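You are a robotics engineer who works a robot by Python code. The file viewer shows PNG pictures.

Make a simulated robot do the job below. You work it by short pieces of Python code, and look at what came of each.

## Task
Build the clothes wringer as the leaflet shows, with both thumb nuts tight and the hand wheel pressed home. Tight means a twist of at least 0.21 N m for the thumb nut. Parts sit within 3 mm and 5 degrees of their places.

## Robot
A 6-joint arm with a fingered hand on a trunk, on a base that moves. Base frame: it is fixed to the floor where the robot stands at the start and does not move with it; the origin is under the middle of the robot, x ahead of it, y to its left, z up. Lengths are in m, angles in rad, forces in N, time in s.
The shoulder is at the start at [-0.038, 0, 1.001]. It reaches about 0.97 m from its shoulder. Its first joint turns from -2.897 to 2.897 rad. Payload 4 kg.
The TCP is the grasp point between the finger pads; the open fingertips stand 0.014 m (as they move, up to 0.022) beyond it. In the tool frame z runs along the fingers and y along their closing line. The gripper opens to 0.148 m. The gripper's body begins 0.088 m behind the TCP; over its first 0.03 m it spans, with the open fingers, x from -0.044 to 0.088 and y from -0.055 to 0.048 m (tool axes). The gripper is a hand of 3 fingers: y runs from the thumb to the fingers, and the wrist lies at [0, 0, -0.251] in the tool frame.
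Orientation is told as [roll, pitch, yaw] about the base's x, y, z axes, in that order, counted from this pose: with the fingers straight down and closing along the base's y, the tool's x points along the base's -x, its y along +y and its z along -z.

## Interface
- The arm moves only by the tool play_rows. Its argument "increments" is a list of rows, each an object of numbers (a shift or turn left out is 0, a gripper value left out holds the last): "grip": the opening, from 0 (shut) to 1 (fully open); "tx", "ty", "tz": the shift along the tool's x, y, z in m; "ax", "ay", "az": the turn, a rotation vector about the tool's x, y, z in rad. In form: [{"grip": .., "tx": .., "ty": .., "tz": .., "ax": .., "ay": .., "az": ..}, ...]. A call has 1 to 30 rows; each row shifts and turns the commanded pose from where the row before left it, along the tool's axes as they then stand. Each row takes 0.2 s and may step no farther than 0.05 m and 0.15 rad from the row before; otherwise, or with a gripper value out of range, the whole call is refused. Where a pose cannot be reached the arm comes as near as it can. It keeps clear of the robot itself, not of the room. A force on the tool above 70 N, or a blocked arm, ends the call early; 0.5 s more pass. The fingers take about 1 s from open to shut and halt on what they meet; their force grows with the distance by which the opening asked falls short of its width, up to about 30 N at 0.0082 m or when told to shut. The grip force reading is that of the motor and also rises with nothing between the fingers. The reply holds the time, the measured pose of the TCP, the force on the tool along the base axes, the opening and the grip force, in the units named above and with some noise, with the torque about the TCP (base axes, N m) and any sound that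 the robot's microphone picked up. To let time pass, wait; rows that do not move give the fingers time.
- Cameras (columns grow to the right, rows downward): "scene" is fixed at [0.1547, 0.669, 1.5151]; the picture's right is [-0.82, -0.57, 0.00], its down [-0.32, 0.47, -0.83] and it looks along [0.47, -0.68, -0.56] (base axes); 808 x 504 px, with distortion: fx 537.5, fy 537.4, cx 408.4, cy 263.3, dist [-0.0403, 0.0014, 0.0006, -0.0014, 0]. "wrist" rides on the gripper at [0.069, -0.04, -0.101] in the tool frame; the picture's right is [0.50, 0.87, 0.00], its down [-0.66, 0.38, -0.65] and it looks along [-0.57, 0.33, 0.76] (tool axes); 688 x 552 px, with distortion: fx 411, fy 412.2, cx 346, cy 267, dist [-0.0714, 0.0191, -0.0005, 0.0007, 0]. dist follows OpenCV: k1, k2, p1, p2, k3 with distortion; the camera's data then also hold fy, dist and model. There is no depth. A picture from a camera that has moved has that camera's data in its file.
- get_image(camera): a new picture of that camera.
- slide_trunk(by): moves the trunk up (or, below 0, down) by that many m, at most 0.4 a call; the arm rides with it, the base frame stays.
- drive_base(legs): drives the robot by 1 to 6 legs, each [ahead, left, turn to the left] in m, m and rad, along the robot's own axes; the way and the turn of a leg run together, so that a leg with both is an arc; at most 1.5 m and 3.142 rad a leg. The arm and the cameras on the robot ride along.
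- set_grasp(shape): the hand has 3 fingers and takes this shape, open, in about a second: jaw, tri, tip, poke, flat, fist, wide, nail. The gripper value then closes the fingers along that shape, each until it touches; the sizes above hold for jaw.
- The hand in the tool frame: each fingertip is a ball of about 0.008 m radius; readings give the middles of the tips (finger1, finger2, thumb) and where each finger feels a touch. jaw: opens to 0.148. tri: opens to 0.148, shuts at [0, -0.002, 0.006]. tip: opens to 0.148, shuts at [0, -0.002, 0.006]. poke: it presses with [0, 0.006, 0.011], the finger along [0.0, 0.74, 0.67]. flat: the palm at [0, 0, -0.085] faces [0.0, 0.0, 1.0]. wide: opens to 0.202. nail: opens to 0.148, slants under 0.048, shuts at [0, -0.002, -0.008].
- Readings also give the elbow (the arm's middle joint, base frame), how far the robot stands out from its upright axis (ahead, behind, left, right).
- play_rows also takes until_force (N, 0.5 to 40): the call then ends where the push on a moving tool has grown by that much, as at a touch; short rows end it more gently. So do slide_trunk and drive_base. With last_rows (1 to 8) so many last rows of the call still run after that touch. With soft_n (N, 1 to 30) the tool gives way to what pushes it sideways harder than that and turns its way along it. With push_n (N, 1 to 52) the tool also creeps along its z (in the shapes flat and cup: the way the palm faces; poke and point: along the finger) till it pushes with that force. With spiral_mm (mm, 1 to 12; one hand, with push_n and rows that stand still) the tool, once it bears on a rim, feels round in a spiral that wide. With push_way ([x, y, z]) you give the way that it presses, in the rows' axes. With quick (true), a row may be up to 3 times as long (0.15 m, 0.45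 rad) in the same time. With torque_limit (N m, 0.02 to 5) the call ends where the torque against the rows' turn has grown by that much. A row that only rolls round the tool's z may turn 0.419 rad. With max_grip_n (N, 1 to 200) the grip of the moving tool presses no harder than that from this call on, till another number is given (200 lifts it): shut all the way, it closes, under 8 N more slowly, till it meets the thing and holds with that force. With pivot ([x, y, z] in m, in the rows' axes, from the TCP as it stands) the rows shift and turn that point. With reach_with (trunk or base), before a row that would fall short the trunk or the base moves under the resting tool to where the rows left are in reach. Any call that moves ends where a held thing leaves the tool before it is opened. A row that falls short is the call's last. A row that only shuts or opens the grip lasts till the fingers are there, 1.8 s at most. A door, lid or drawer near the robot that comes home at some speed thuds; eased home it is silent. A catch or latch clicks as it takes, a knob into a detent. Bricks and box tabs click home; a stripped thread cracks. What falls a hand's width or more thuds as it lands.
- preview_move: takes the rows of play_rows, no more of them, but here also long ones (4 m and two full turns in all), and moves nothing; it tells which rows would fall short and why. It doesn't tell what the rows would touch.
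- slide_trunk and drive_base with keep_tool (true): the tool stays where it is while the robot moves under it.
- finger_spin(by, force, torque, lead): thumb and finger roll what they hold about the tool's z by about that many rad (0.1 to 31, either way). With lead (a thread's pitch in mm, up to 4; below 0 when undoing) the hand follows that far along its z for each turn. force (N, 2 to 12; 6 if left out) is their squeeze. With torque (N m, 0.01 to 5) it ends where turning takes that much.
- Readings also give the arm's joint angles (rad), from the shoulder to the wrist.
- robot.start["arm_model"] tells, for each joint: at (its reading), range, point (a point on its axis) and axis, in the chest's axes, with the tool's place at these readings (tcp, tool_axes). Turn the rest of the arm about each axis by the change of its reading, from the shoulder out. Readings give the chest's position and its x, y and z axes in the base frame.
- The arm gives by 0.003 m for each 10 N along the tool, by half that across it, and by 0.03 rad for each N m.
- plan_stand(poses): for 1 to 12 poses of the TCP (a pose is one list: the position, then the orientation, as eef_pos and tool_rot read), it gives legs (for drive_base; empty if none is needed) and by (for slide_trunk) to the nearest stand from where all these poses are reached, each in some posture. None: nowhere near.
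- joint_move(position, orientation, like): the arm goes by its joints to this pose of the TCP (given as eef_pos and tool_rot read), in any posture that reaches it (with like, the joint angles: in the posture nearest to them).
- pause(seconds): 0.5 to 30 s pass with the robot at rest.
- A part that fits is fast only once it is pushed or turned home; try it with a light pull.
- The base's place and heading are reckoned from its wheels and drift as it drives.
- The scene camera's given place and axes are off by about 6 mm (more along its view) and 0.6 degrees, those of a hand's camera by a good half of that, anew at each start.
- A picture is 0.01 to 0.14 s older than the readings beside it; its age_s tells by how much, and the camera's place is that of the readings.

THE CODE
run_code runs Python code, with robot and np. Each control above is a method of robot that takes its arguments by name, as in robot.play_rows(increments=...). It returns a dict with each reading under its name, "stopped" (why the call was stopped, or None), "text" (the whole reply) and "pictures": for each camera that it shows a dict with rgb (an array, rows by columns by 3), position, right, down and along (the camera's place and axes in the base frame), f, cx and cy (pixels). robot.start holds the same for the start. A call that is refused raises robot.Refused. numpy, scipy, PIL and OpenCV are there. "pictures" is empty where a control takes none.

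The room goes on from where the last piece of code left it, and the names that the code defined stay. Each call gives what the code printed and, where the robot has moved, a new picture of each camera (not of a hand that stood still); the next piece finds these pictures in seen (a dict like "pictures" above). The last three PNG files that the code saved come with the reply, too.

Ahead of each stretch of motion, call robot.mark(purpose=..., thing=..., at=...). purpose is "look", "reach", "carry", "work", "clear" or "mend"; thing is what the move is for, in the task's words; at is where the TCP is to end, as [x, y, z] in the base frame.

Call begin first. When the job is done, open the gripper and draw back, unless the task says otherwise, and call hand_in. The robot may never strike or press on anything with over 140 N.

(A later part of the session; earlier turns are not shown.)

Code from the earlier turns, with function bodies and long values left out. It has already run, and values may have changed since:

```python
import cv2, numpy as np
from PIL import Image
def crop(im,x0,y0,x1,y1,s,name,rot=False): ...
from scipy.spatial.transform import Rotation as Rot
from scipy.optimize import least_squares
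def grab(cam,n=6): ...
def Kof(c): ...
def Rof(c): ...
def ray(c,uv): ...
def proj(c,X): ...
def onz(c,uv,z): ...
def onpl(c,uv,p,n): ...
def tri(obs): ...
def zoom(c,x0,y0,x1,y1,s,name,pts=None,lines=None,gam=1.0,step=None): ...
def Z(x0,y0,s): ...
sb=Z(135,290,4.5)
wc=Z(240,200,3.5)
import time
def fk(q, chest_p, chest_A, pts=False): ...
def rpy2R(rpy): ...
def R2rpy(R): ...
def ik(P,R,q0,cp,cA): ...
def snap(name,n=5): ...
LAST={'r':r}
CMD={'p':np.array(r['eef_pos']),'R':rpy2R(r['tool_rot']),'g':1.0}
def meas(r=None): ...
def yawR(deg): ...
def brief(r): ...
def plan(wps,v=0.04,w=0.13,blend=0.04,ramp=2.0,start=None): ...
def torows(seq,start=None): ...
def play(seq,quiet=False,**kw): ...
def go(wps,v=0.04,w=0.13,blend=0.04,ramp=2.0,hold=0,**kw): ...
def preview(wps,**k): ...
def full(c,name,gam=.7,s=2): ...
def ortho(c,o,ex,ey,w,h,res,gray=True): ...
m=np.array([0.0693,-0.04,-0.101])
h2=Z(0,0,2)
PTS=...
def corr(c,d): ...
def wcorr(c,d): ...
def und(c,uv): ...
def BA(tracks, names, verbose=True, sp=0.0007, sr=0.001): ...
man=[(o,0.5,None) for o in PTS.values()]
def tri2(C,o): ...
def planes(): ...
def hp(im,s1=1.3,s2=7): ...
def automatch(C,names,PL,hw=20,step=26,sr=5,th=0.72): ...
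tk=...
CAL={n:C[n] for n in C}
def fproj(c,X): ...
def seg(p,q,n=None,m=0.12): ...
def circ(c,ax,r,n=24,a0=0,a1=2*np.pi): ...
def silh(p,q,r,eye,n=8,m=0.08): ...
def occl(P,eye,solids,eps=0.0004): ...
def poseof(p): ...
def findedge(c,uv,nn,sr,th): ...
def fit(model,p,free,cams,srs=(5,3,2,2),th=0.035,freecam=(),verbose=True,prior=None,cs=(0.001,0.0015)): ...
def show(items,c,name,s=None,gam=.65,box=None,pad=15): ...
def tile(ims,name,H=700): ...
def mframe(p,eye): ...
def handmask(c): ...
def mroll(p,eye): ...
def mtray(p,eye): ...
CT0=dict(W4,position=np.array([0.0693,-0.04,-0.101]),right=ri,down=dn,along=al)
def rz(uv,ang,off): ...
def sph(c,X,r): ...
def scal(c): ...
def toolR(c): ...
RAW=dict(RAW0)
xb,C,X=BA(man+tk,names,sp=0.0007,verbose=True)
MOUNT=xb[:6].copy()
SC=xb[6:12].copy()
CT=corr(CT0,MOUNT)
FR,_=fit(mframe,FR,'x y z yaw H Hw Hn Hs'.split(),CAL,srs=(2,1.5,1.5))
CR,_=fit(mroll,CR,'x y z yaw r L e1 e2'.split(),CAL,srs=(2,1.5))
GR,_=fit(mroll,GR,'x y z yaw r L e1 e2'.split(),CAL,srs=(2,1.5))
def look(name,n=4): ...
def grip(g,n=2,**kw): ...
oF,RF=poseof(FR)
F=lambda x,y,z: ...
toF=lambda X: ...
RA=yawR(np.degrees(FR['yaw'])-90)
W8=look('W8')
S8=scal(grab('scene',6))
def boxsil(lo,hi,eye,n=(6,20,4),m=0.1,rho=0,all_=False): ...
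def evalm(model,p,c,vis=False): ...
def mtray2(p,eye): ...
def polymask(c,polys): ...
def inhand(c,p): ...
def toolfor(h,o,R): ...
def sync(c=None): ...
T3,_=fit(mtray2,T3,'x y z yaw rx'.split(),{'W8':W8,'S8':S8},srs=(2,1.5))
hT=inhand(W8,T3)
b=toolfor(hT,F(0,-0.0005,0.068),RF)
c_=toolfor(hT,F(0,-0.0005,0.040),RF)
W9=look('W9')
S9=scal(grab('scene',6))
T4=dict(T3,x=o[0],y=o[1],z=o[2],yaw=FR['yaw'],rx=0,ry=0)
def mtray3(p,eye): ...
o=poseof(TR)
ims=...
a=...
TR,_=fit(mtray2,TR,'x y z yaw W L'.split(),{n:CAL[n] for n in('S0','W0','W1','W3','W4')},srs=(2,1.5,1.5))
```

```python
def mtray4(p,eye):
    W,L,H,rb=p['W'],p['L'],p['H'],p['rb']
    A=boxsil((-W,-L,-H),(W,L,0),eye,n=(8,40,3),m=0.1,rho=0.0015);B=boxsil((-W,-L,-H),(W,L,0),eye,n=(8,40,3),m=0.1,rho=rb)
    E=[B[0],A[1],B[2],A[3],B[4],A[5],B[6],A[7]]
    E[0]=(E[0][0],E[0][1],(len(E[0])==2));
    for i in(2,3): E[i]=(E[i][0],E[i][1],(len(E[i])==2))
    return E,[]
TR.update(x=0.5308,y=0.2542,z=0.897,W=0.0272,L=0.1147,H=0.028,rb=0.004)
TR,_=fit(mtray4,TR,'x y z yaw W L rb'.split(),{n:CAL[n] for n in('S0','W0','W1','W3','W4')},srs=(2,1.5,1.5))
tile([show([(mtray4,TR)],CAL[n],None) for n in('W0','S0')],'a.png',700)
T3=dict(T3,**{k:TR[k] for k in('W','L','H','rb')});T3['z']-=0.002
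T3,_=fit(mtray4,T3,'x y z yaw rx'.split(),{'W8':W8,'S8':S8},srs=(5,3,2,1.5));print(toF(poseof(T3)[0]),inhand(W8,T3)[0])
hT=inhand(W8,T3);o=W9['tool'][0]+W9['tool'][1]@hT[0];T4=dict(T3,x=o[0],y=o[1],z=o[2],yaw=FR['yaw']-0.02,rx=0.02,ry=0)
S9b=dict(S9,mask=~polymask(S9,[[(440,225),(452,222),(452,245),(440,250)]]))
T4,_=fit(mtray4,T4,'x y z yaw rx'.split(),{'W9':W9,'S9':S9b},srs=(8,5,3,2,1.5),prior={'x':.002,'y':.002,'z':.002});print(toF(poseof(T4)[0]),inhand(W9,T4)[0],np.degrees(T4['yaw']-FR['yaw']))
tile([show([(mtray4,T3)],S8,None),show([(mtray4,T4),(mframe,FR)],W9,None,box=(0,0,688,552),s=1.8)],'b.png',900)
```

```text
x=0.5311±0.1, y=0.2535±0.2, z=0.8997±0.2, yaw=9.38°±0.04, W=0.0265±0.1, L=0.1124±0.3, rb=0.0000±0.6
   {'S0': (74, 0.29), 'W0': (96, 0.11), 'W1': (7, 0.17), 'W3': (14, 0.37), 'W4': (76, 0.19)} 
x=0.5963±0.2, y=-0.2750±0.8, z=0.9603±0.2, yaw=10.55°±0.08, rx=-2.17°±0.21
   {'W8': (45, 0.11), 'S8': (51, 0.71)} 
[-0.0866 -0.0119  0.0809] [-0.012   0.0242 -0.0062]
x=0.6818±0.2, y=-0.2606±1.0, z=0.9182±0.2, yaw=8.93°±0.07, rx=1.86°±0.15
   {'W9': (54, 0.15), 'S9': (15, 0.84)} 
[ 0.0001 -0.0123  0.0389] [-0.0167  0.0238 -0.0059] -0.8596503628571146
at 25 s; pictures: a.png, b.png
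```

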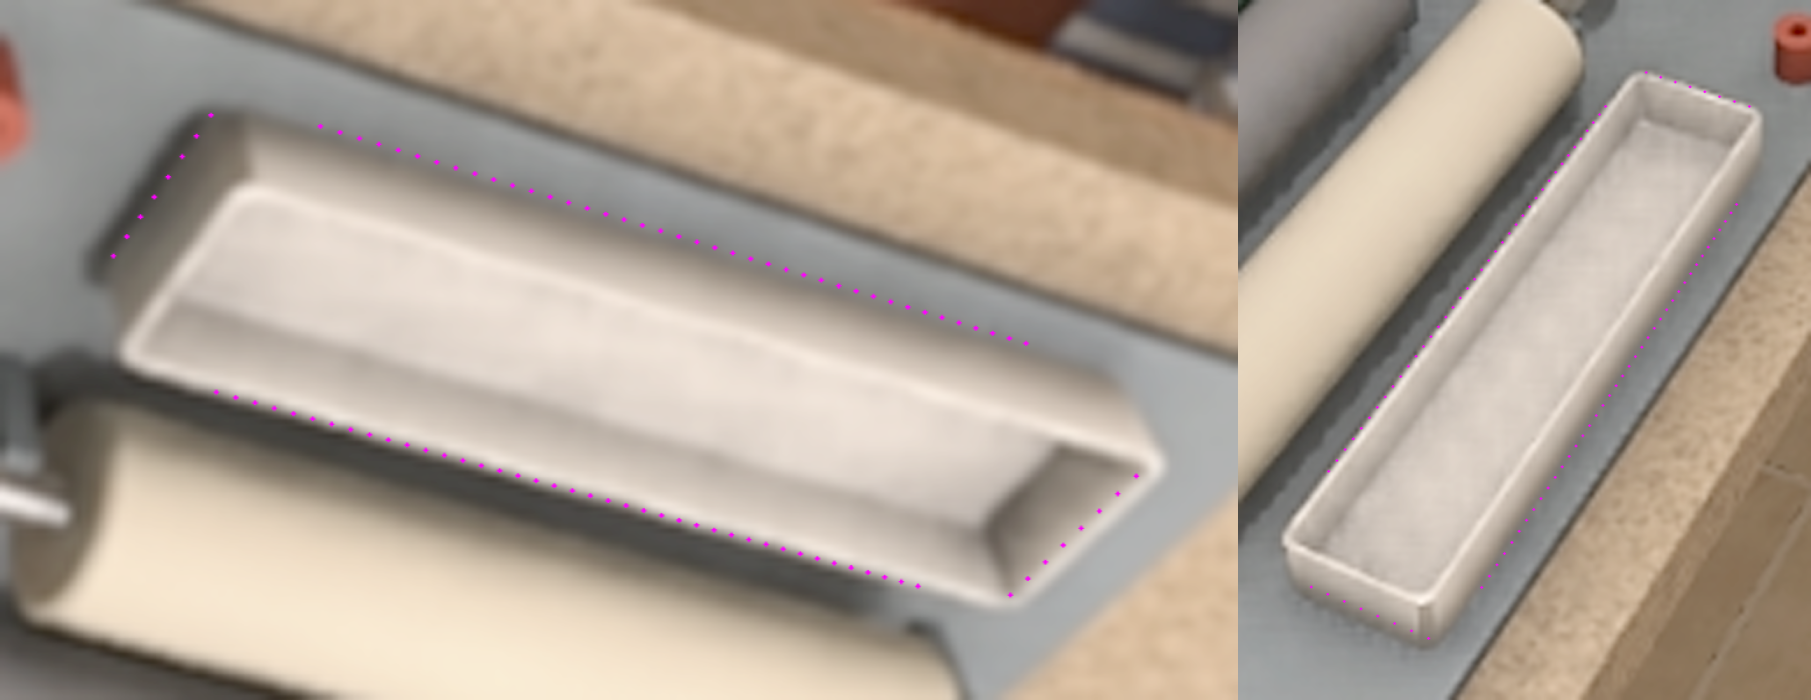

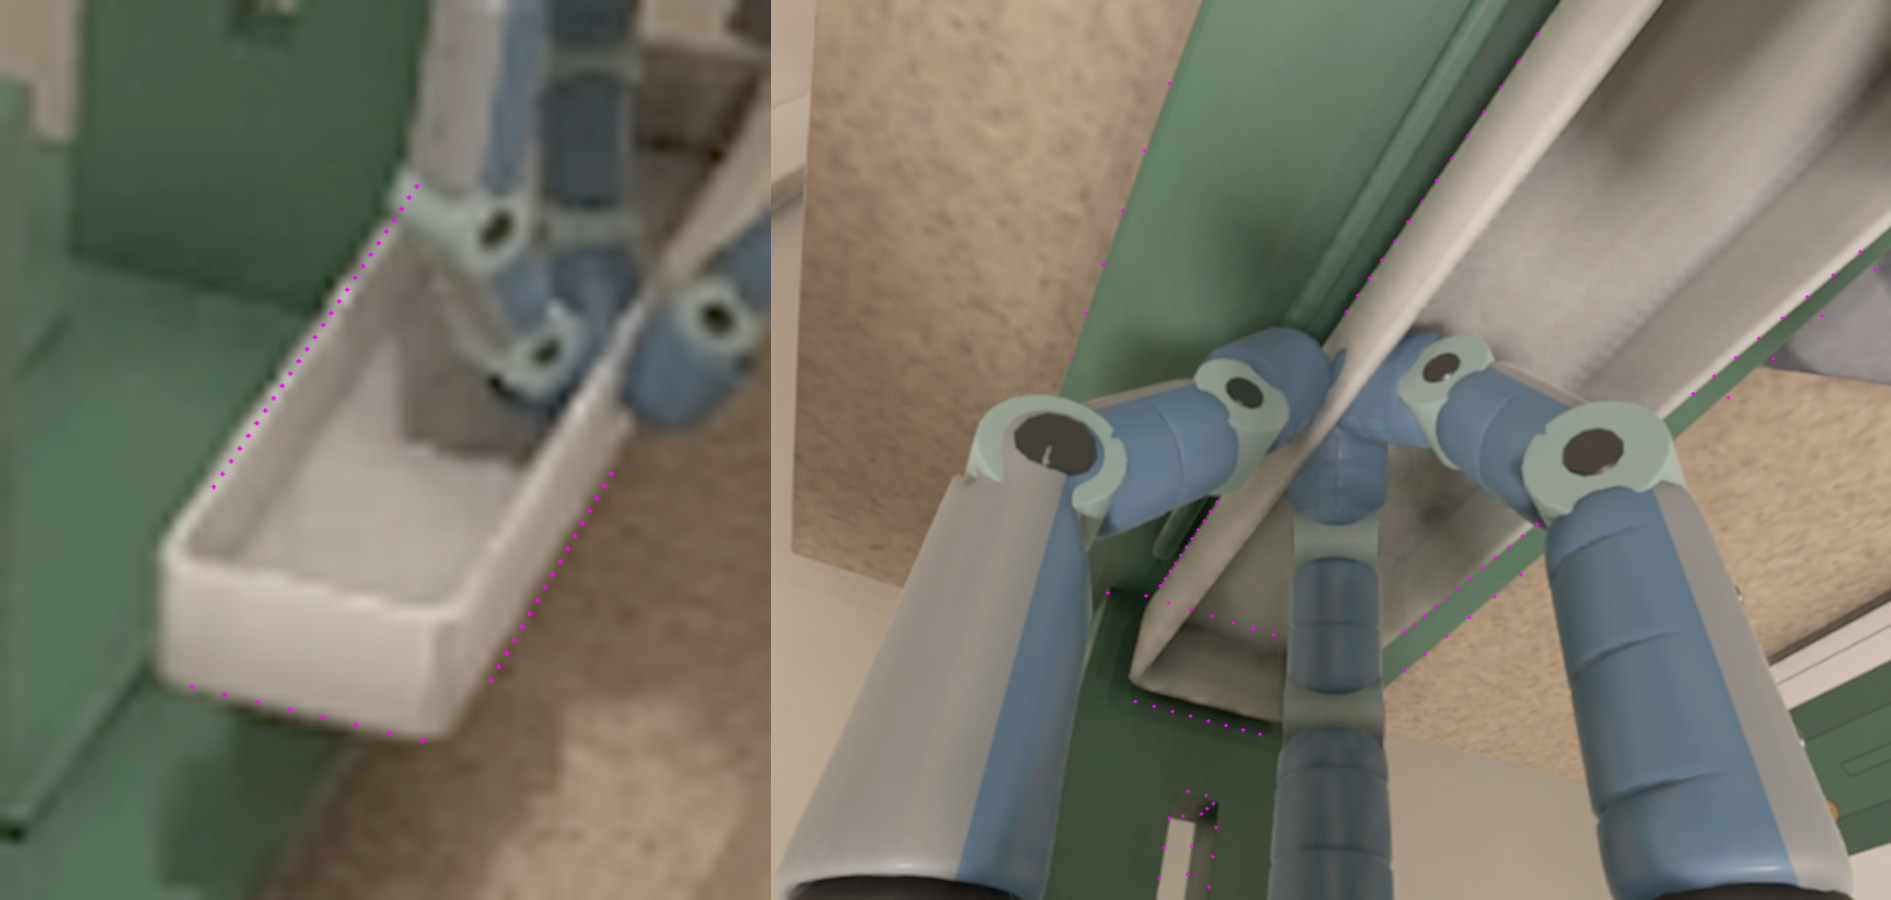

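```python
r=robot.pause(seconds=0.6);LAST['r']=r;brief(r)
W9=look('W9');W9['mask']=W8['mask'];S9=scal(grab('scene',8))
tile([ (255*(cv2.resize(c['rgb'][350:490,190:400],None,fx=4.5,fy=4.5,interpolation=cv2.INTER_CUBIC)/255.)**.6).astype(np.uint8) for c in(W8,W9)],'a.png',630)
cn={'NL':[('S0',sb(872,757)),('W0',wc(1146,420))],'FL':[('S0',sb(732,692)),('W0',wc(1074,489))],'FR':[('S0',sb(1083,228)),('W0',wc(648,371)),('W3',h2(736,212)),('W4',h2(557,622))],'NR':[('S0',sb(1203,265)),('W0',wc(707,288)),('W3',h2(603,133)),('W4',h2(403,564))]}
for k,v in cn.items(): print(k,*tri([(CAL[n],uv) for n,uv in v]))
```

```text
t 26.0 pos [0.656, -0.2479, 0.9119] rpy° [  0.11  -0.29 -81.47] F [1.1, -2.8, 0.5] M [0.03, 0.01, 0.01] open 0.0033 gf 19.8 stop None
    mean force: [0.73, -3.13, -0.08] | fingertips: [[0.0067, 0.0043, 0.0036], [-0.005, 0.0044, 0.0047], [-0.0005, -0.0096, 0.0048]] | touch: [[0.0038, 0.001, 0.0052], [-0.0037, 0.0002, 0.0058], [0.0002, -0.0036, 0.0047]] | joint angles: [0.559, 0.401, 0.0, 1.899, 0.12, 0.705, -0.794]
NL [0.4867 0.3647 0.8964] [array([-0.2, -0.2]), array([ 0.1, -0.2])]
FL [0.5364 0.3721 0.8975] [array([-0.2, -0.3]), array([ 0.1, -0.3])]
FR [0.5738 0.1478 0.8969] [array([-0.4, -0.1]), array([ 0.1, -0.4]), array([ 0.6, -0.2]), array([-1.1,  0.5])]
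NR [0.5245 0.1394 0.8971] [array([-0.1,  0.4]), array([-0.5,  0.5]), array([-0.7, -0.5]), array([-0.6,  0.2])]
at 26 s; pictures: scene, wrist, a.png
```

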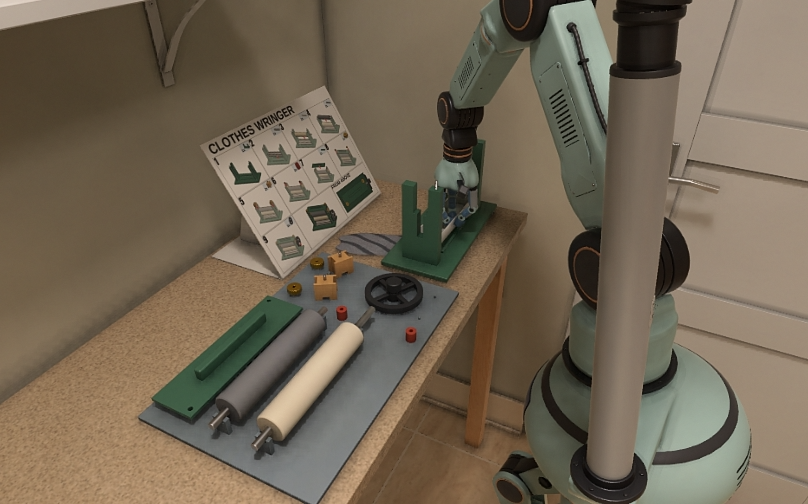

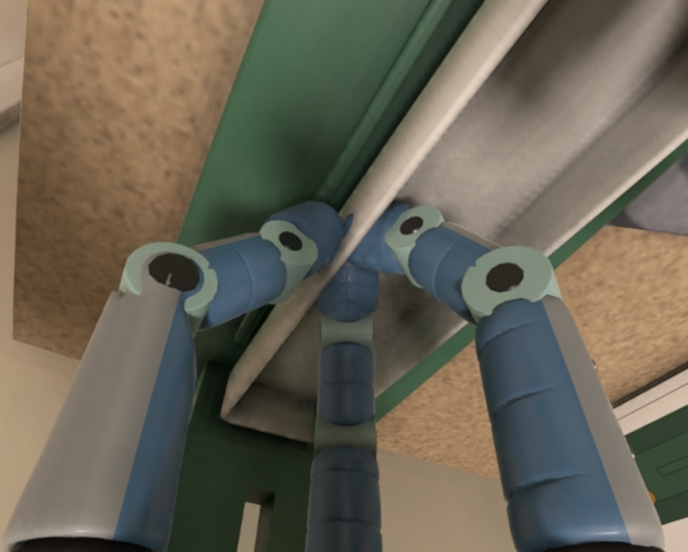

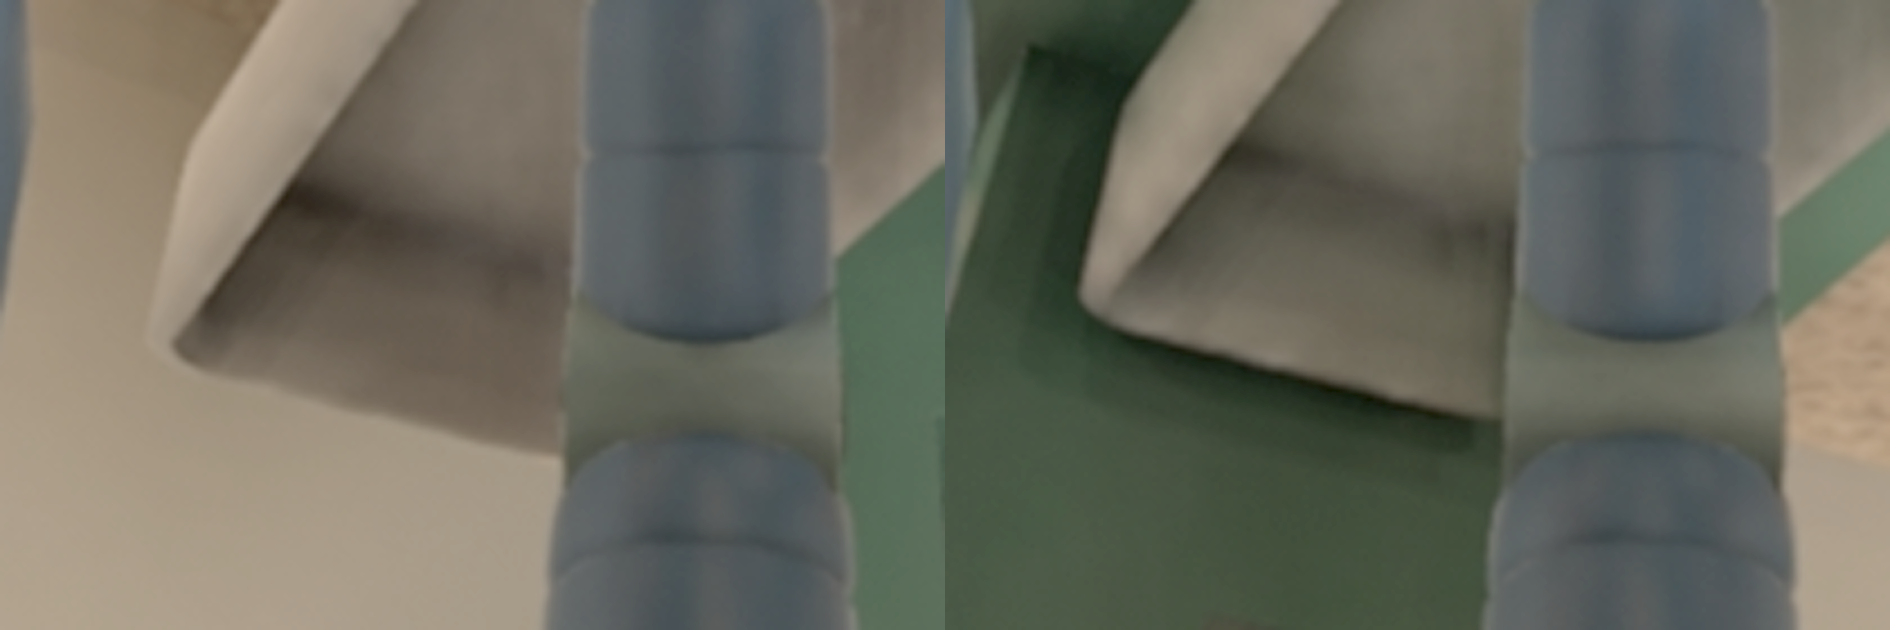

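```python
sync(W9);p0=CMD['p'].copy();R1=Rot.from_euler('z',0.8,degrees=True).as_matrix()@CMD['R']
p1=p0+RF@[0,-0.0053,0]
r=go([(p1,R1,None)],v=0.005,ramp=0,quiet=True)
r=go([(p1-[0,0,0.014],R1,None)],v=0.003,ramp=0,until_force=3)
W10=look('W10');W10['mask']=W8['mask'];print(toF(W10['tool'][0]),toF(p0))
o=F(0,0,0.0275);T5=dict(TR,x=o[0],y=o[1],z=o[2],yaw=FR['yaw'],W=0.027,L=0.115,H=0.0275,rb=0.002)
show([(mtray4,T5),(mframe,FR)],W10,'a.png',box=(0,0,688,552),s=2);
```

```text
t 28.3 pos [0.6577, -0.2519, 0.9048] rpy° [  0.17  -0.46 -80.9 ] F [-0.9, 0.7, -0.9] M [0.0, 0.01, 0.03] open 0.003 gf 19.5 stop stopped in row 5: the force on the tool changed by as much as was asked; the commanded pose now lies on the row's line, as far along as the tool got
    fingertips: [[0.0069, 0.0045, 0.004], [-0.0037, 0.0038, 0.0047], [-0.0003, -0.0094, 0.0059]] | touch: [[0.004, 0.0011, 0.0052], [-0.0031, -0.0005, 0.0056], [0.0001, -0.0033, 0.0062]] | joint angles: [0.562, 0.422, 0.0, 1.888, 0.124, 0.695, -0.81] | joints allow a turn about the tool's z of: [3.84, -2.094] | stopped in row 5: the force on the tool changed by as much as was asked; the commanded pose now lies on the row's line, as far along as the tool got
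[-0.0227  0.0001  0.0255] [-0.0233  0.0048  0.0329]
at 28 s; pictures: scene, wrist, a.png
```

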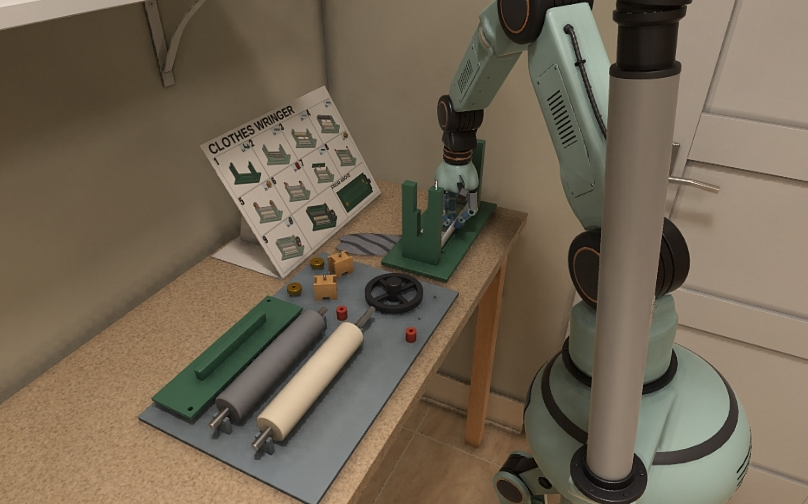

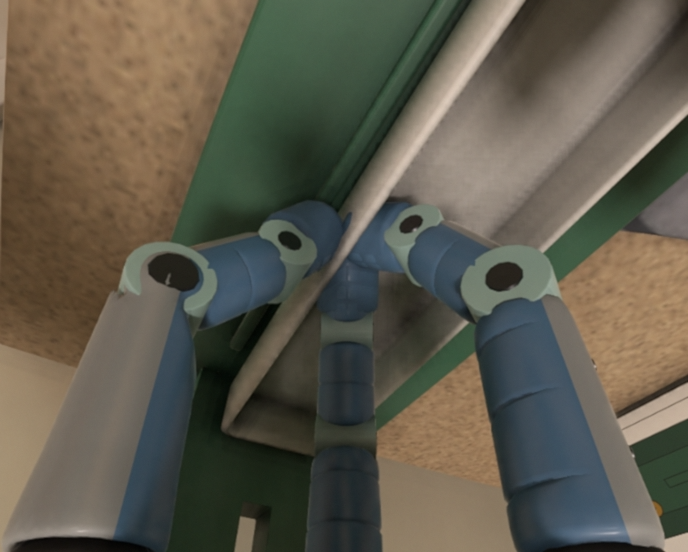

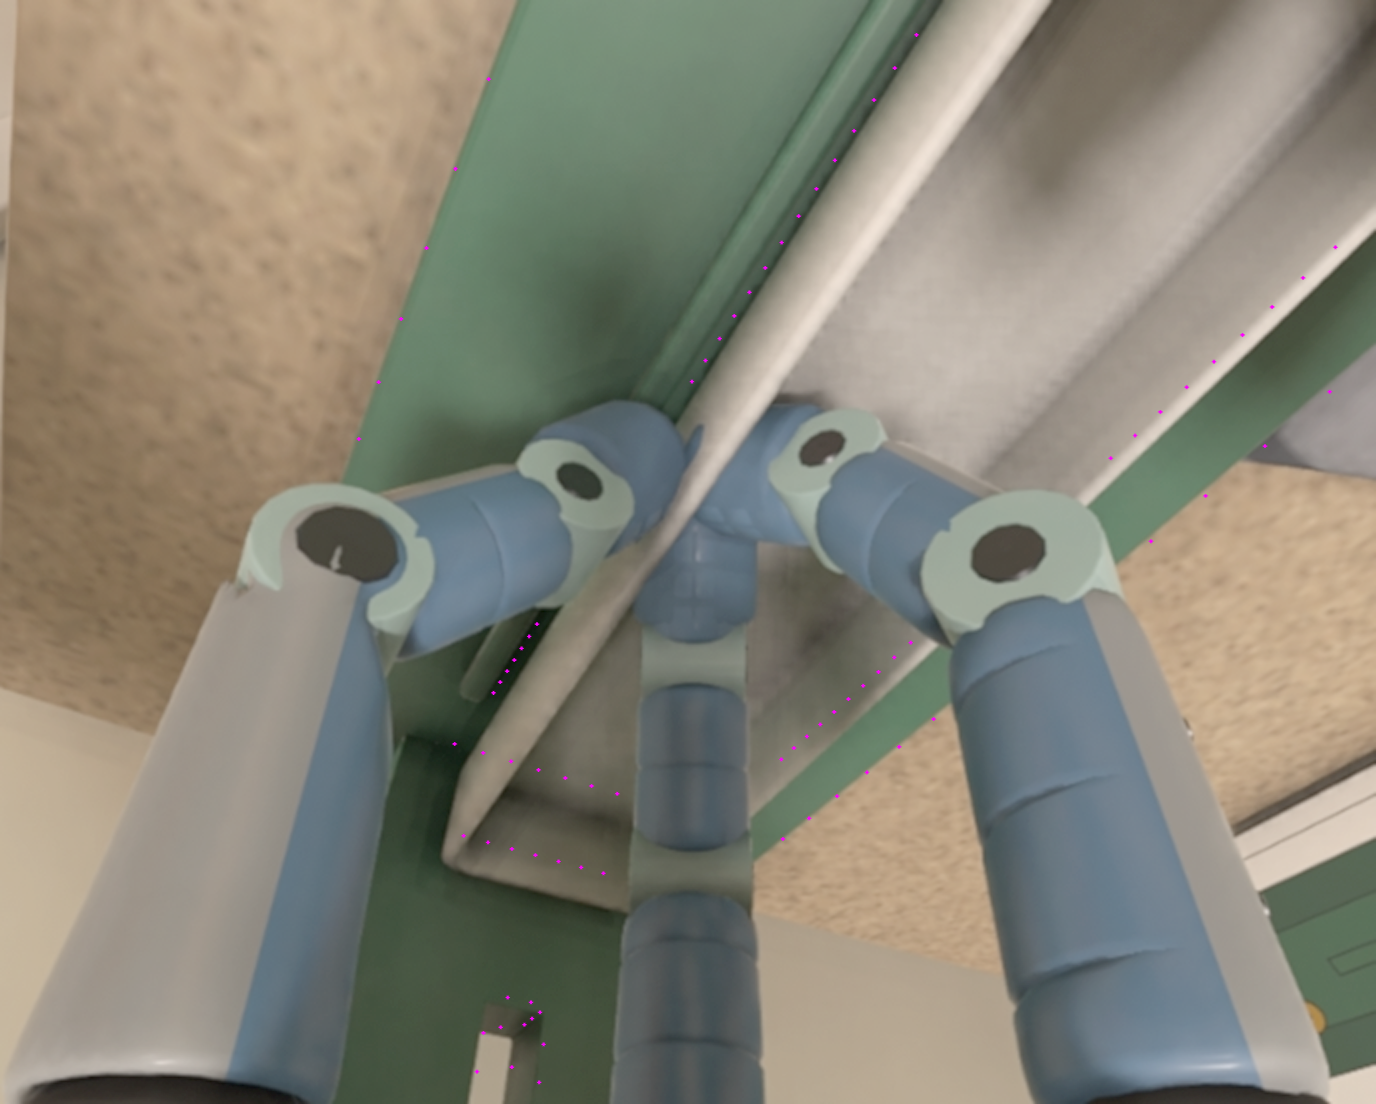

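```python
sync(W10);p1=CMD['p'].copy()
r=go([(p1-[0,0,0.007],None,None)],v=0.002,ramp=0,until_force=4)
W11=look('W11');W11['mask']=W8['mask'];print(toF(W11['tool'][0]))
show([(mtray4,T5),(mframe,FR)],W11,'a.png',box=(0,0,688,552),s=2);
```

```text
t 29.6 pos [0.6556, -0.2517, 0.9001] rpy° [  0.17  -0.46 -81.02] F [0.0, 0.3, 1.9] M [0.01, -0.02, -0.02] open 0.003 gf 19.8 stop None
    fingertips: [[0.0069, 0.0045, 0.004], [-0.0037, 0.0038, 0.0047], [0.0008, -0.0087, 0.0051]] | touch: [[0.0049, -0.0006, 0.0057], [-0.0025, -0.0005, 0.0056], [0.0, -0.0045, 0.0046]] | joint angles: [0.564, 0.433, 0.0, 1.894, 0.126, 0.681, -0.813] | joints allow a turn about the tool's z of: [3.84, -2.094]
[-0.0239  0.0004  0.0205]
at 30 s; pictures: scene, wrist, a.png
```

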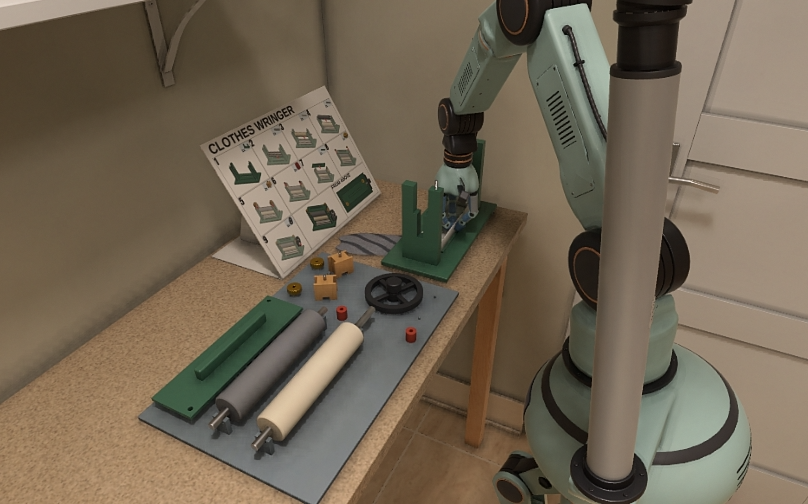

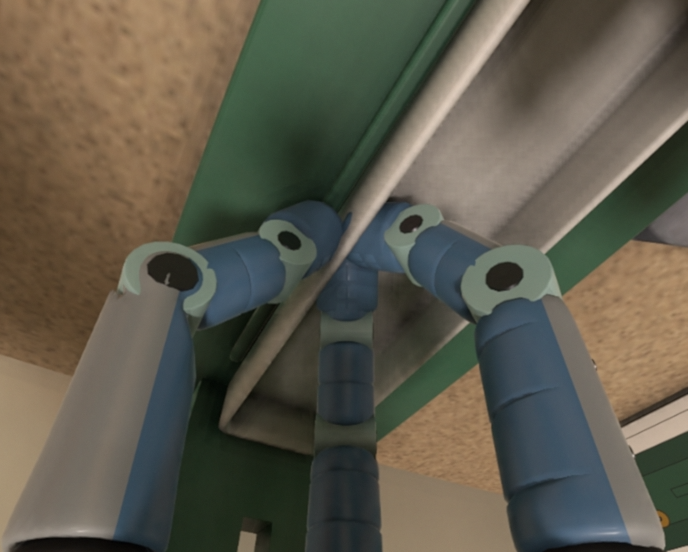

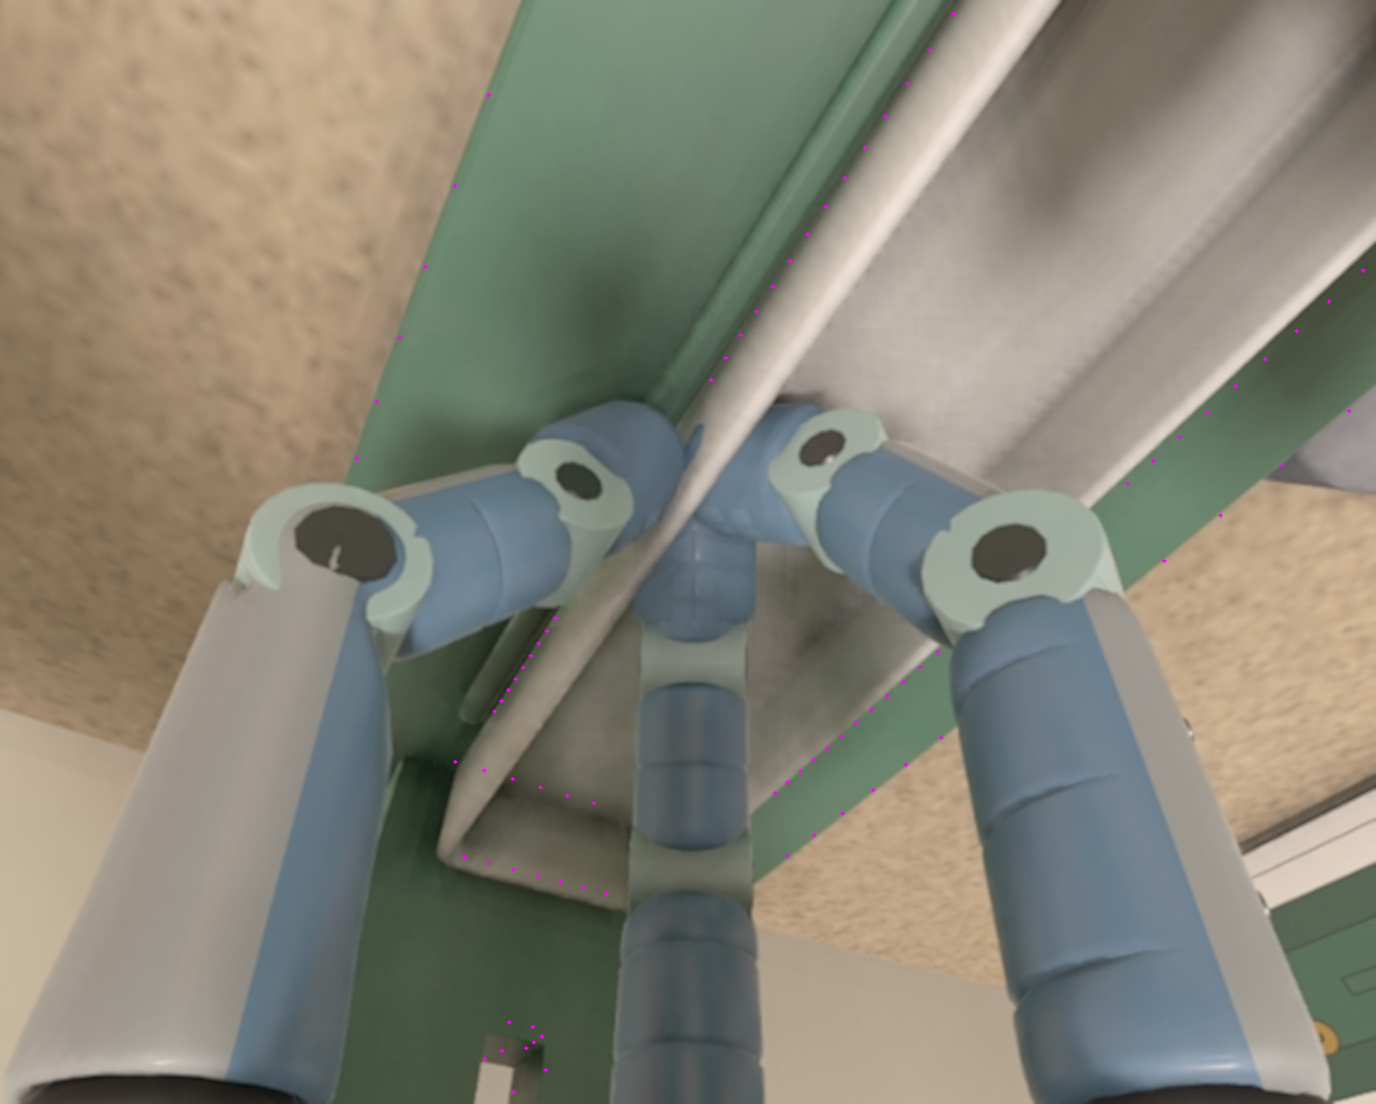

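```python
p1=CMD['p'].copy()
robot.mark(purpose='clear',thing='drip tray',at=(p1+[0,0,0.10]).tolist())
r=grip(0.13,3,quiet=True)
r=go([(p1+[0,0,0.03],None,None),(F(-0.04,0.005,0.13),RA,None)],v=0.03,blend=0.02)
W12=look('W12');W12['mask']=handmask(W12);S12=scal(grab('scene',8))
show([(mtray4,T5),(mframe,FR)],W12,'a.png',box=(0,0,688,552),s=2);
```

```text
t 32.6 pos [0.6399, -0.2516, 1.0108] rpy° [  0.06   0.   -80.44] F [0.3, 0.0, 0.8] M [-0.01, 0.01, -0.01] open 0.0198 gf 0.1 stop None
    fingertips: [[0.0149, 0.0095, 0.0061], [-0.0155, 0.0089, 0.0052], [0.0005, -0.0182, 0.0065]] | joint angles: [0.604, 0.227, 0.0, 1.85, 0.11, 0.939, -0.829] | joints allow a turn about the tool's z of: [3.84, -2.094]
at 33 s; pictures: scene, wrist, a.png
```

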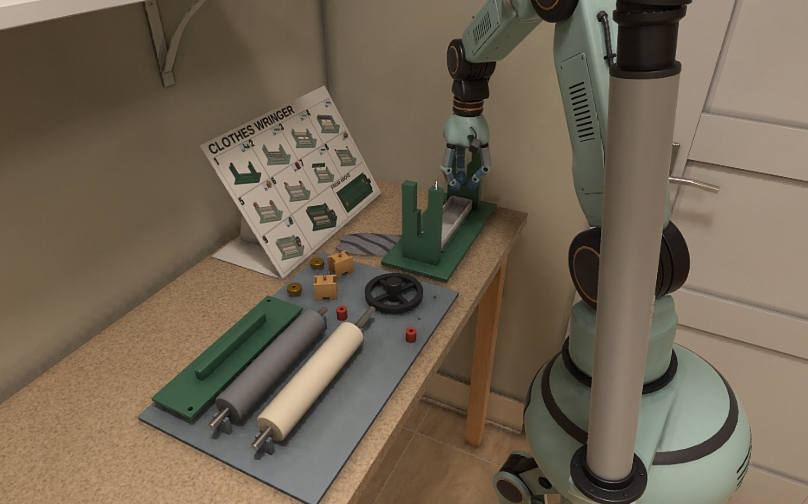

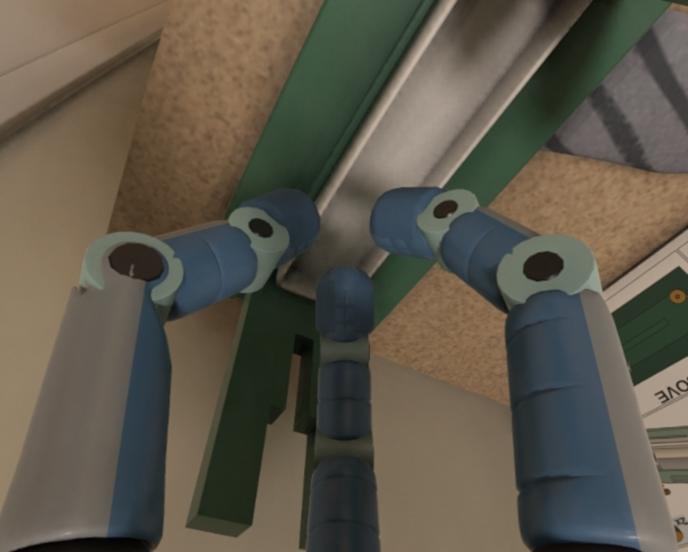

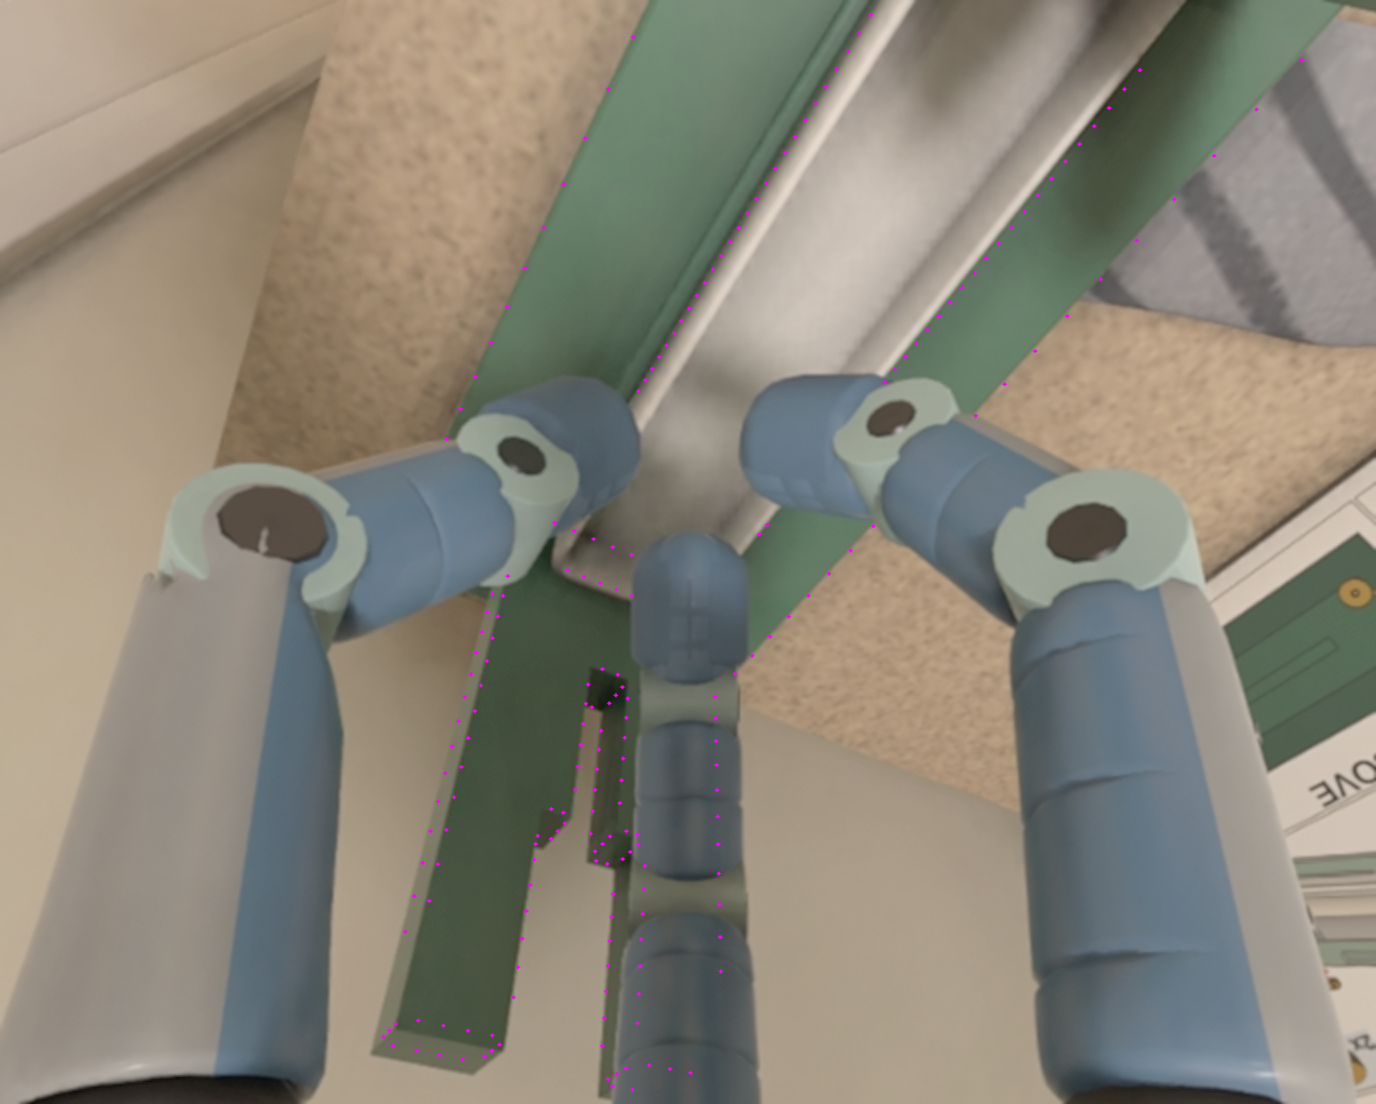

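```python
def joint(tracks,names,models,srs=(3,2,1.5),sp=0.0006,sr_=0.001,x0=None,es=0.6):
    """models: list of [model,p,free,viewnames]"""
    wn=[n for n in names if n[0]=='W'];nb=12+6*len(wn)
    obs={n:[] for n in names}
    for j,(o,s,pl) in enumerate(tracks):
        for n,uv in o.items():
            if n in obs: obs[n].append((j,und(RAW[n],uv)[0],s))
    O={n:(np.array([a[0] for a in v],int),np.array([a[1] for a in v]),np.array([a[2] for a in v])) for n,v in obs.items() if v};N=len(tracks)
    tb=np.array([j for j,t in enumerate(tracks) if t[2]=='table'],int)
    def unpack(x):
        C={}
        for n in names:
            C[n]=corr(RAW[n],x[6:12]) if n[0]=='S' else wcorr(corr(RAW[n],x[:6]),x[12+6*wn.index(n):][:6])
        k=nb;ps=[]
        for mdl,p,fr,vn in models: ps.append(dict(p,**dict(zip(fr,x[k:k+len(fr)]))));k+=len(fr)
        return C,ps
    x=np.r_[MOUNT,SC,np.concatenate([DV.get(n,np.zeros(6)) for n in wn]),[p[k] for _,p,fr,_ in models for k in fr]];xi=x.copy()
    for sr in srs:
        C,ps=unpack(x);EO=[]
        for (mdl,_,fr,vn),p in zip(models,ps):
            for n in vn:
                c=dict(C[n]);
                if 'mask' in CAL[n]: c['mask']=CAL[n]['mask']
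                uv,nn,ok=evalm(mdl,p,c,True);i=np.where(ok)[0]
                if len(i)==0: continue
                e,g=findedge(CAL[n],uv[i],nn[i],sr,0.05);EO.append((mdl,len(EO),n,i[g],e[g],nn[i[g]],[m_[0] is mdl and m_[3] is vn for m_ in models].index(True)))
        def f(x,det=False):
            C,ps=unpack(x);A=np.zeros((N,3,3));b=np.zeros((N,3));res=[]
            for n,(j,p,s) in O.items():
                d=np.c_[p,np.ones(len(p))]@Rof(C[n]);d/=np.linalg.norm(d,axis=1)[:,None]
                M=(np.eye(3)-d[:,:,None]*d[:,None,:])*((C[n]['f']/s/(1.1 if n[0]=='S' else 0.45))**2)[:,None,None];np.add.at(A,j,M);np.add.at(b,j,M@C[n]['position'])
            X=np.linalg.solve(A+1e-9*np.eye(3),b[...,None])[...,0]
            for n,(j,p,s) in O.items():
                Y=(X[j]-C[n]['position'])@Rof(C[n]).T;res.append(((Y[:,:2]/Y[:,2:]-p)*C[n]['f']/s[:,None]).ravel())
            res.append((X[tb,2]-X[tb,2].mean())/0.001)
            er=[((evalm(mdl,ps[k],C[n])[i]-e)*nn).sum(1) for mdl,_,n,i,e,nn,k in EO]
            if det: return C,ps,X,er
            res=np.concatenate(res+[e/es for e in er]);k=2*max(1,sr/2)**2;res=np.sign(res)*np.sqrt(k*np.log1p(res**2/k))
            pr=[x[:3]/0.002,x[3:6]/0.005,x[6:9]/0.008,x[9:12]/0.01,(x[nb:]-xi[nb:])/0.02]
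            for i,n in enumerate(wn):
                d=x[12+6*i:18+6*i];k=8 if n=='W0' else 1;pr+=[d[:3]/sp/k,d[3:]/sr_/k]
            return np.concatenate([res]+pr)
        s=least_squares(f,x,x_scale=0.001,max_nfev=8);x=s.x
    C,ps,X,er=f(x,True);sd=np.sqrt(np.diag(np.linalg.pinv(s.jac.T@s.jac)))
    print('mount',(x[:6]*1e3).round(2),'sd',(sd[:6]*1e3).round(1),'scene',(x[6:12]*1e3).round(2),'table',X[tb,2].mean())
    for i,n in enumerate(wn): print(n,(x[12+6*i:18+6*i]*1e3).round(2),[ (len(e),round(float(np.median(abs(e))),2)) for e,eo in zip(er,EO) if eo[2]==n and len(e)])
    k=nb
    for (mdl,_,fr,vn),p in zip(models,ps):
        print(', '.join(f"{q}={np.degrees(p[q]):.2f}°" if q in('yaw','rx','ry') else f"{q}={p[q]:.4f}±{e*1e3:.1f}" for q,e in zip(fr,sd[k:])));k+=len(fr)
    return x,C,ps,X,wn
def accept(res):
    global MOUNT,SC,CT
    x,C,ps,X,wn=res;MOUNT=x[:6].copy();SC=x[6:12].copy();CT=corr(CT0,MOUNT)
    for i,n in enumerate(wn): DV[n]=x[12+6*i:18+6*i].copy()
    for n in C:
        for k in('position','right','down','along'): CAL[n][k]=C[n][k]
        if 'tool' in CAL[n]:
            R=Rot.from_rotvec(DV[n][3:]).as_matrix()@toolR(RAW[n]);CAL[n]['tool']=(RAW[n]['position']+DV[n][:3]-R@m,R)
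DV={n:xb[12+6*i:18+6*i].copy() for i,n in enumerate(['W0','W1','W2','W3','W4'])}
W12['mask']=polymask(W12,[[(0,552),(78,280),(85,230),(225,205),(265,183),(325,185),(325,250),(255,295),(175,330),(165,552)],[(365,185),(480,183),(600,230),(688,552),(512,552),(500,310),(430,265),(365,250)],[(310,265),(378,265),(385,552),(303,552)]])|polymask(W12,[[(275,270),(430,0),(600,0),(370,285),(310,305)]])
trm=polymask(W8,[[(215,430),(345,210),(480,0),(688,0),(688,165),(385,430),(320,465)]])
for c in(W8,W11): c['mask']=W8['mask']|trm
FR0=dict(FR);FR1=dict(FR,H=0.173,Hw=0.114,Hn=0.0605,Hs=0.016)
t0=time.time()
vn=['S0','W0','W1','W2','W3','W4','W8','W11','W12']
res=joint(man+tk,vn,[[mframe,FR1,'x y z yaw La Lb Ai Ao B H Sw Hw Sn Hn Bs Hs'.split(),vn]],srs=(4,2,1.5));print(time.time()-t0)
```

```text
mount [ 0.66 -0.54 -0.02  6.76 -3.26 -0.03] sd [0.5 1.3 1.5 0.6 1.  1. ] scene [  1.11  -8.12   0.28 -13.29   5.05  -2.32] table 0.8630721298744952
W0 [ 0.27  0.44  1.92  3.09  0.27 -0.66] [(167, 0.31)]
W1 [-0.08  0.02 -0.03  3.32 -1.15 -1.67] [(205, 0.35)]
W2 [ 0.2  -0.39  0.39 -0.31  0.05 -0.54] [(347, 0.22)]
W3 [ 0.55 -0.95  1.87 -1.07  2.06  2.01] [(254, 0.24)]
W4 [-0.49  0.33  1.4  -1.62 -0.04  0.07] [(69, 0.28)]
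W8 [-0.14  0.45 -0.91  1.43  0.05 -0.32] [(38, 0.18)]
W11 [-0.33  0.62 -1.11  1.2   0.75  0.11] [(23, 0.25)]
W12 [ 0.29 -0.07 -1.7   1.1   0.85  0.28] [(96, 0.22)]
x=0.6781±0.6, y=-0.2463±0.6, z=0.8790±2.0, yaw=9.62°, La=0.1692±0.2, Lb=0.0743±0.1, Ai=0.1189±0.2, Ao=0.1384±0.2, B=0.0397±0.1, H=0.1717±0.2, Sw=0.0157±0.1, Hw=0.1131±0.2, Sn=0.0067±0.0, Hn=0.0598±0.2, Bs=0.0278±0.1, Hs=0.0159±0.2
42.204697132110596
at 33 s; pictures: none, as the robot has not moved
```

```python
FR1=dict(res[2][0],La=.17,Lb=.075,Ai=.12,Ao=.14,B=.04,Bs=.028,Sw=0.016,Sn=0.0068,rx=0,ry=0)
res2=joint(man+tk,vn,[[mframe,FR1,'x y z yaw H Hw Hn Hs'.split(),vn]],srs=(3,1.5,1.5),sp=0.0008,sr_=0.0012)
for k,x_ in zip(PTS,res2[3]): print(k,x_)
```

```text
mount [ 0.6  -1.47 -0.69  4.96 -3.54 -1.3 ] sd [0.7 1.4 1.5 0.7 1.2 1.2] scene [  1.46  -4.93  -5.77 -11.73   4.26  -2.22] table 0.8604086461779518
W0 [-1.61  0.57  2.48  1.79  1.1  -1.25] [(160, 0.39)]
W1 [-0.09 -0.19  0.4   2.36 -1.21 -1.72] [(191, 0.42)]
W2 [ 0.29 -0.22  0.42 -0.07 -0.84 -0.85] [(340, 0.2)]
W3 [0.37 0.21 1.36 0.25 1.44 1.91] [(252, 0.24)]
W4 [-0.81  1.92  0.75 -0.11  0.86  0.71] [(69, 0.23)]
W8 [-0.77 -0.51 -0.24  0.55  0.55 -0.88] [(31, 0.22)]
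W11 [ 0.48 -0.42 -1.38 -1.11  0.95  0.93] [(16, 0.29)]
W12 [ 0.59 -0.82 -1.42  1.45 -0.05 -0.15] [(84, 0.27)]
x=0.6790±0.7, y=-0.2479±0.7, z=0.8771±2.0, yaw=9.70°, H=0.1722±0.2, Hw=0.1135±0.2, Hn=0.0594±0.2, Hs=0.0158±0.2
red1 [0.5408 0.0902 0.8907]
red2 [0.6782 0.1132 0.8905]
plH [0.806  0.1716 0.8898]
nut1 [0.8018 0.1103 0.8859]
nut2 [0.825  0.0193 0.8856]
baseNL [ 0.5788 -0.0934  0.873 ]
baseFL [ 0.7247 -0.0686  0.8722]
baseNR [ 0.6358 -0.4312  0.8738]
studL [ 0.6287 -0.1232  1.0661]
studR [ 0.7224 -0.3584  1.0733]
lfBL [0.8605 0.0863 0.8664]
lfBR [ 0.9224 -0.3312  0.8642]
matc [ 0.5406 -0.0759  0.8681]
at 33 s; pictures: none, as the robot has not moved
```

```python
accept(res2);FR=res2[2][0];oF,RF=poseof(FR);RA=yawR(np.degrees(FR['yaw'])-90)
V0={n:CAL[n] for n in('S0','W0','W1','W3','W4')}
CR,_=fit(mroll,CR,'x y z yaw r L e1 e2'.split(),V0,srs=(2,1.5));GR,_=fit(mroll,GR,'x y z yaw r L e1 e2'.split(),V0,srs=(2,1.5))
oC,RC=poseof(CR);Rg=yawR(np.degrees(CR['yaw'])-90)
pg=oC+RC@[0.0097,-0.005,0.004];print(pg)
sync(W12)
robot.mark(purpose='reach',thing='lower (cream) roller',at=pg.tolist())
seq=plan([(F(-0.115,0.03,0.15),None,None),(F(-0.10,0.25,0.14),None,None),(pg+[0,0,0.085],Rg,None),(pg+[0,0,0.055],Rg,None)],v=0.04,blend=0.04)
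seq=[(p,R,0.62 if toF(p)[1]>0.17 else CMD['g']) for p,R,g in seq]
r=play(seq)
W13=look('W13');W13['mask']=handmask(W13)
C2,_=fit(mroll,CR,'x y yaw'.split(),{'W13':W13},srs=(4,2,1.5))
show([(mroll,CR),(mroll,GR)],W13,'a.png',box=(0,0,688,552),s=1.8);
```

```text
x=0.5981±0.1, y=0.2707±0.2, z=0.9012±0.2, yaw=8.25°±0.03, r=0.0240±0.0, L=0.1103±0.2, e1=0.1418±0.5, e2=0.1822±0.3
   {'S0': (112, 0.17), 'W0': (112, 0.41), 'W1': (50, 0.37), 'W3': (52, 0.15), 'W4': (57, 0.39)} 
x=0.6746±0.2, y=0.2808±0.2, z=0.9008±0.2, yaw=8.04°±0.06, r=0.0235±0.1, L=0.1105±0.3, e1=0.1425±0.5, e2=0.1439±0.4
   {'S0': (88, 0.25), 'W0': (104, 0.21), 'W1': (76, 0.45), 'W3': (43, 0.44), 'W4': (33, 0.38)} 
[0.6084 0.2672 0.9052]
t 36.7 pos [0.6044, 0.2671, 0.9586] rpy° [ -0.17  -0.11 -81.42] F [-0.1, -1.0, 0.2] M [-0.03, 0.0, 0.02] open 0.0921 gf 0.1 stop None
    fingertips: [[0.0466, 0.0264, 0.0047], [-0.0471, 0.0266, 0.0066], [-0.0002, -0.0539, 0.0067]] | joint angles: [-0.672, 0.272, 0.0, 1.969, -0.136, 0.789, 0.614] | joints allow a turn about the tool's z of: [2.269, -3.491]
x=0.5980±0.1, y=0.2699±0.2, yaw=8.22°±0.03
   {'W13': (67, 0.12)}
at 37 s; pictures: scene, wrist, a.png
```

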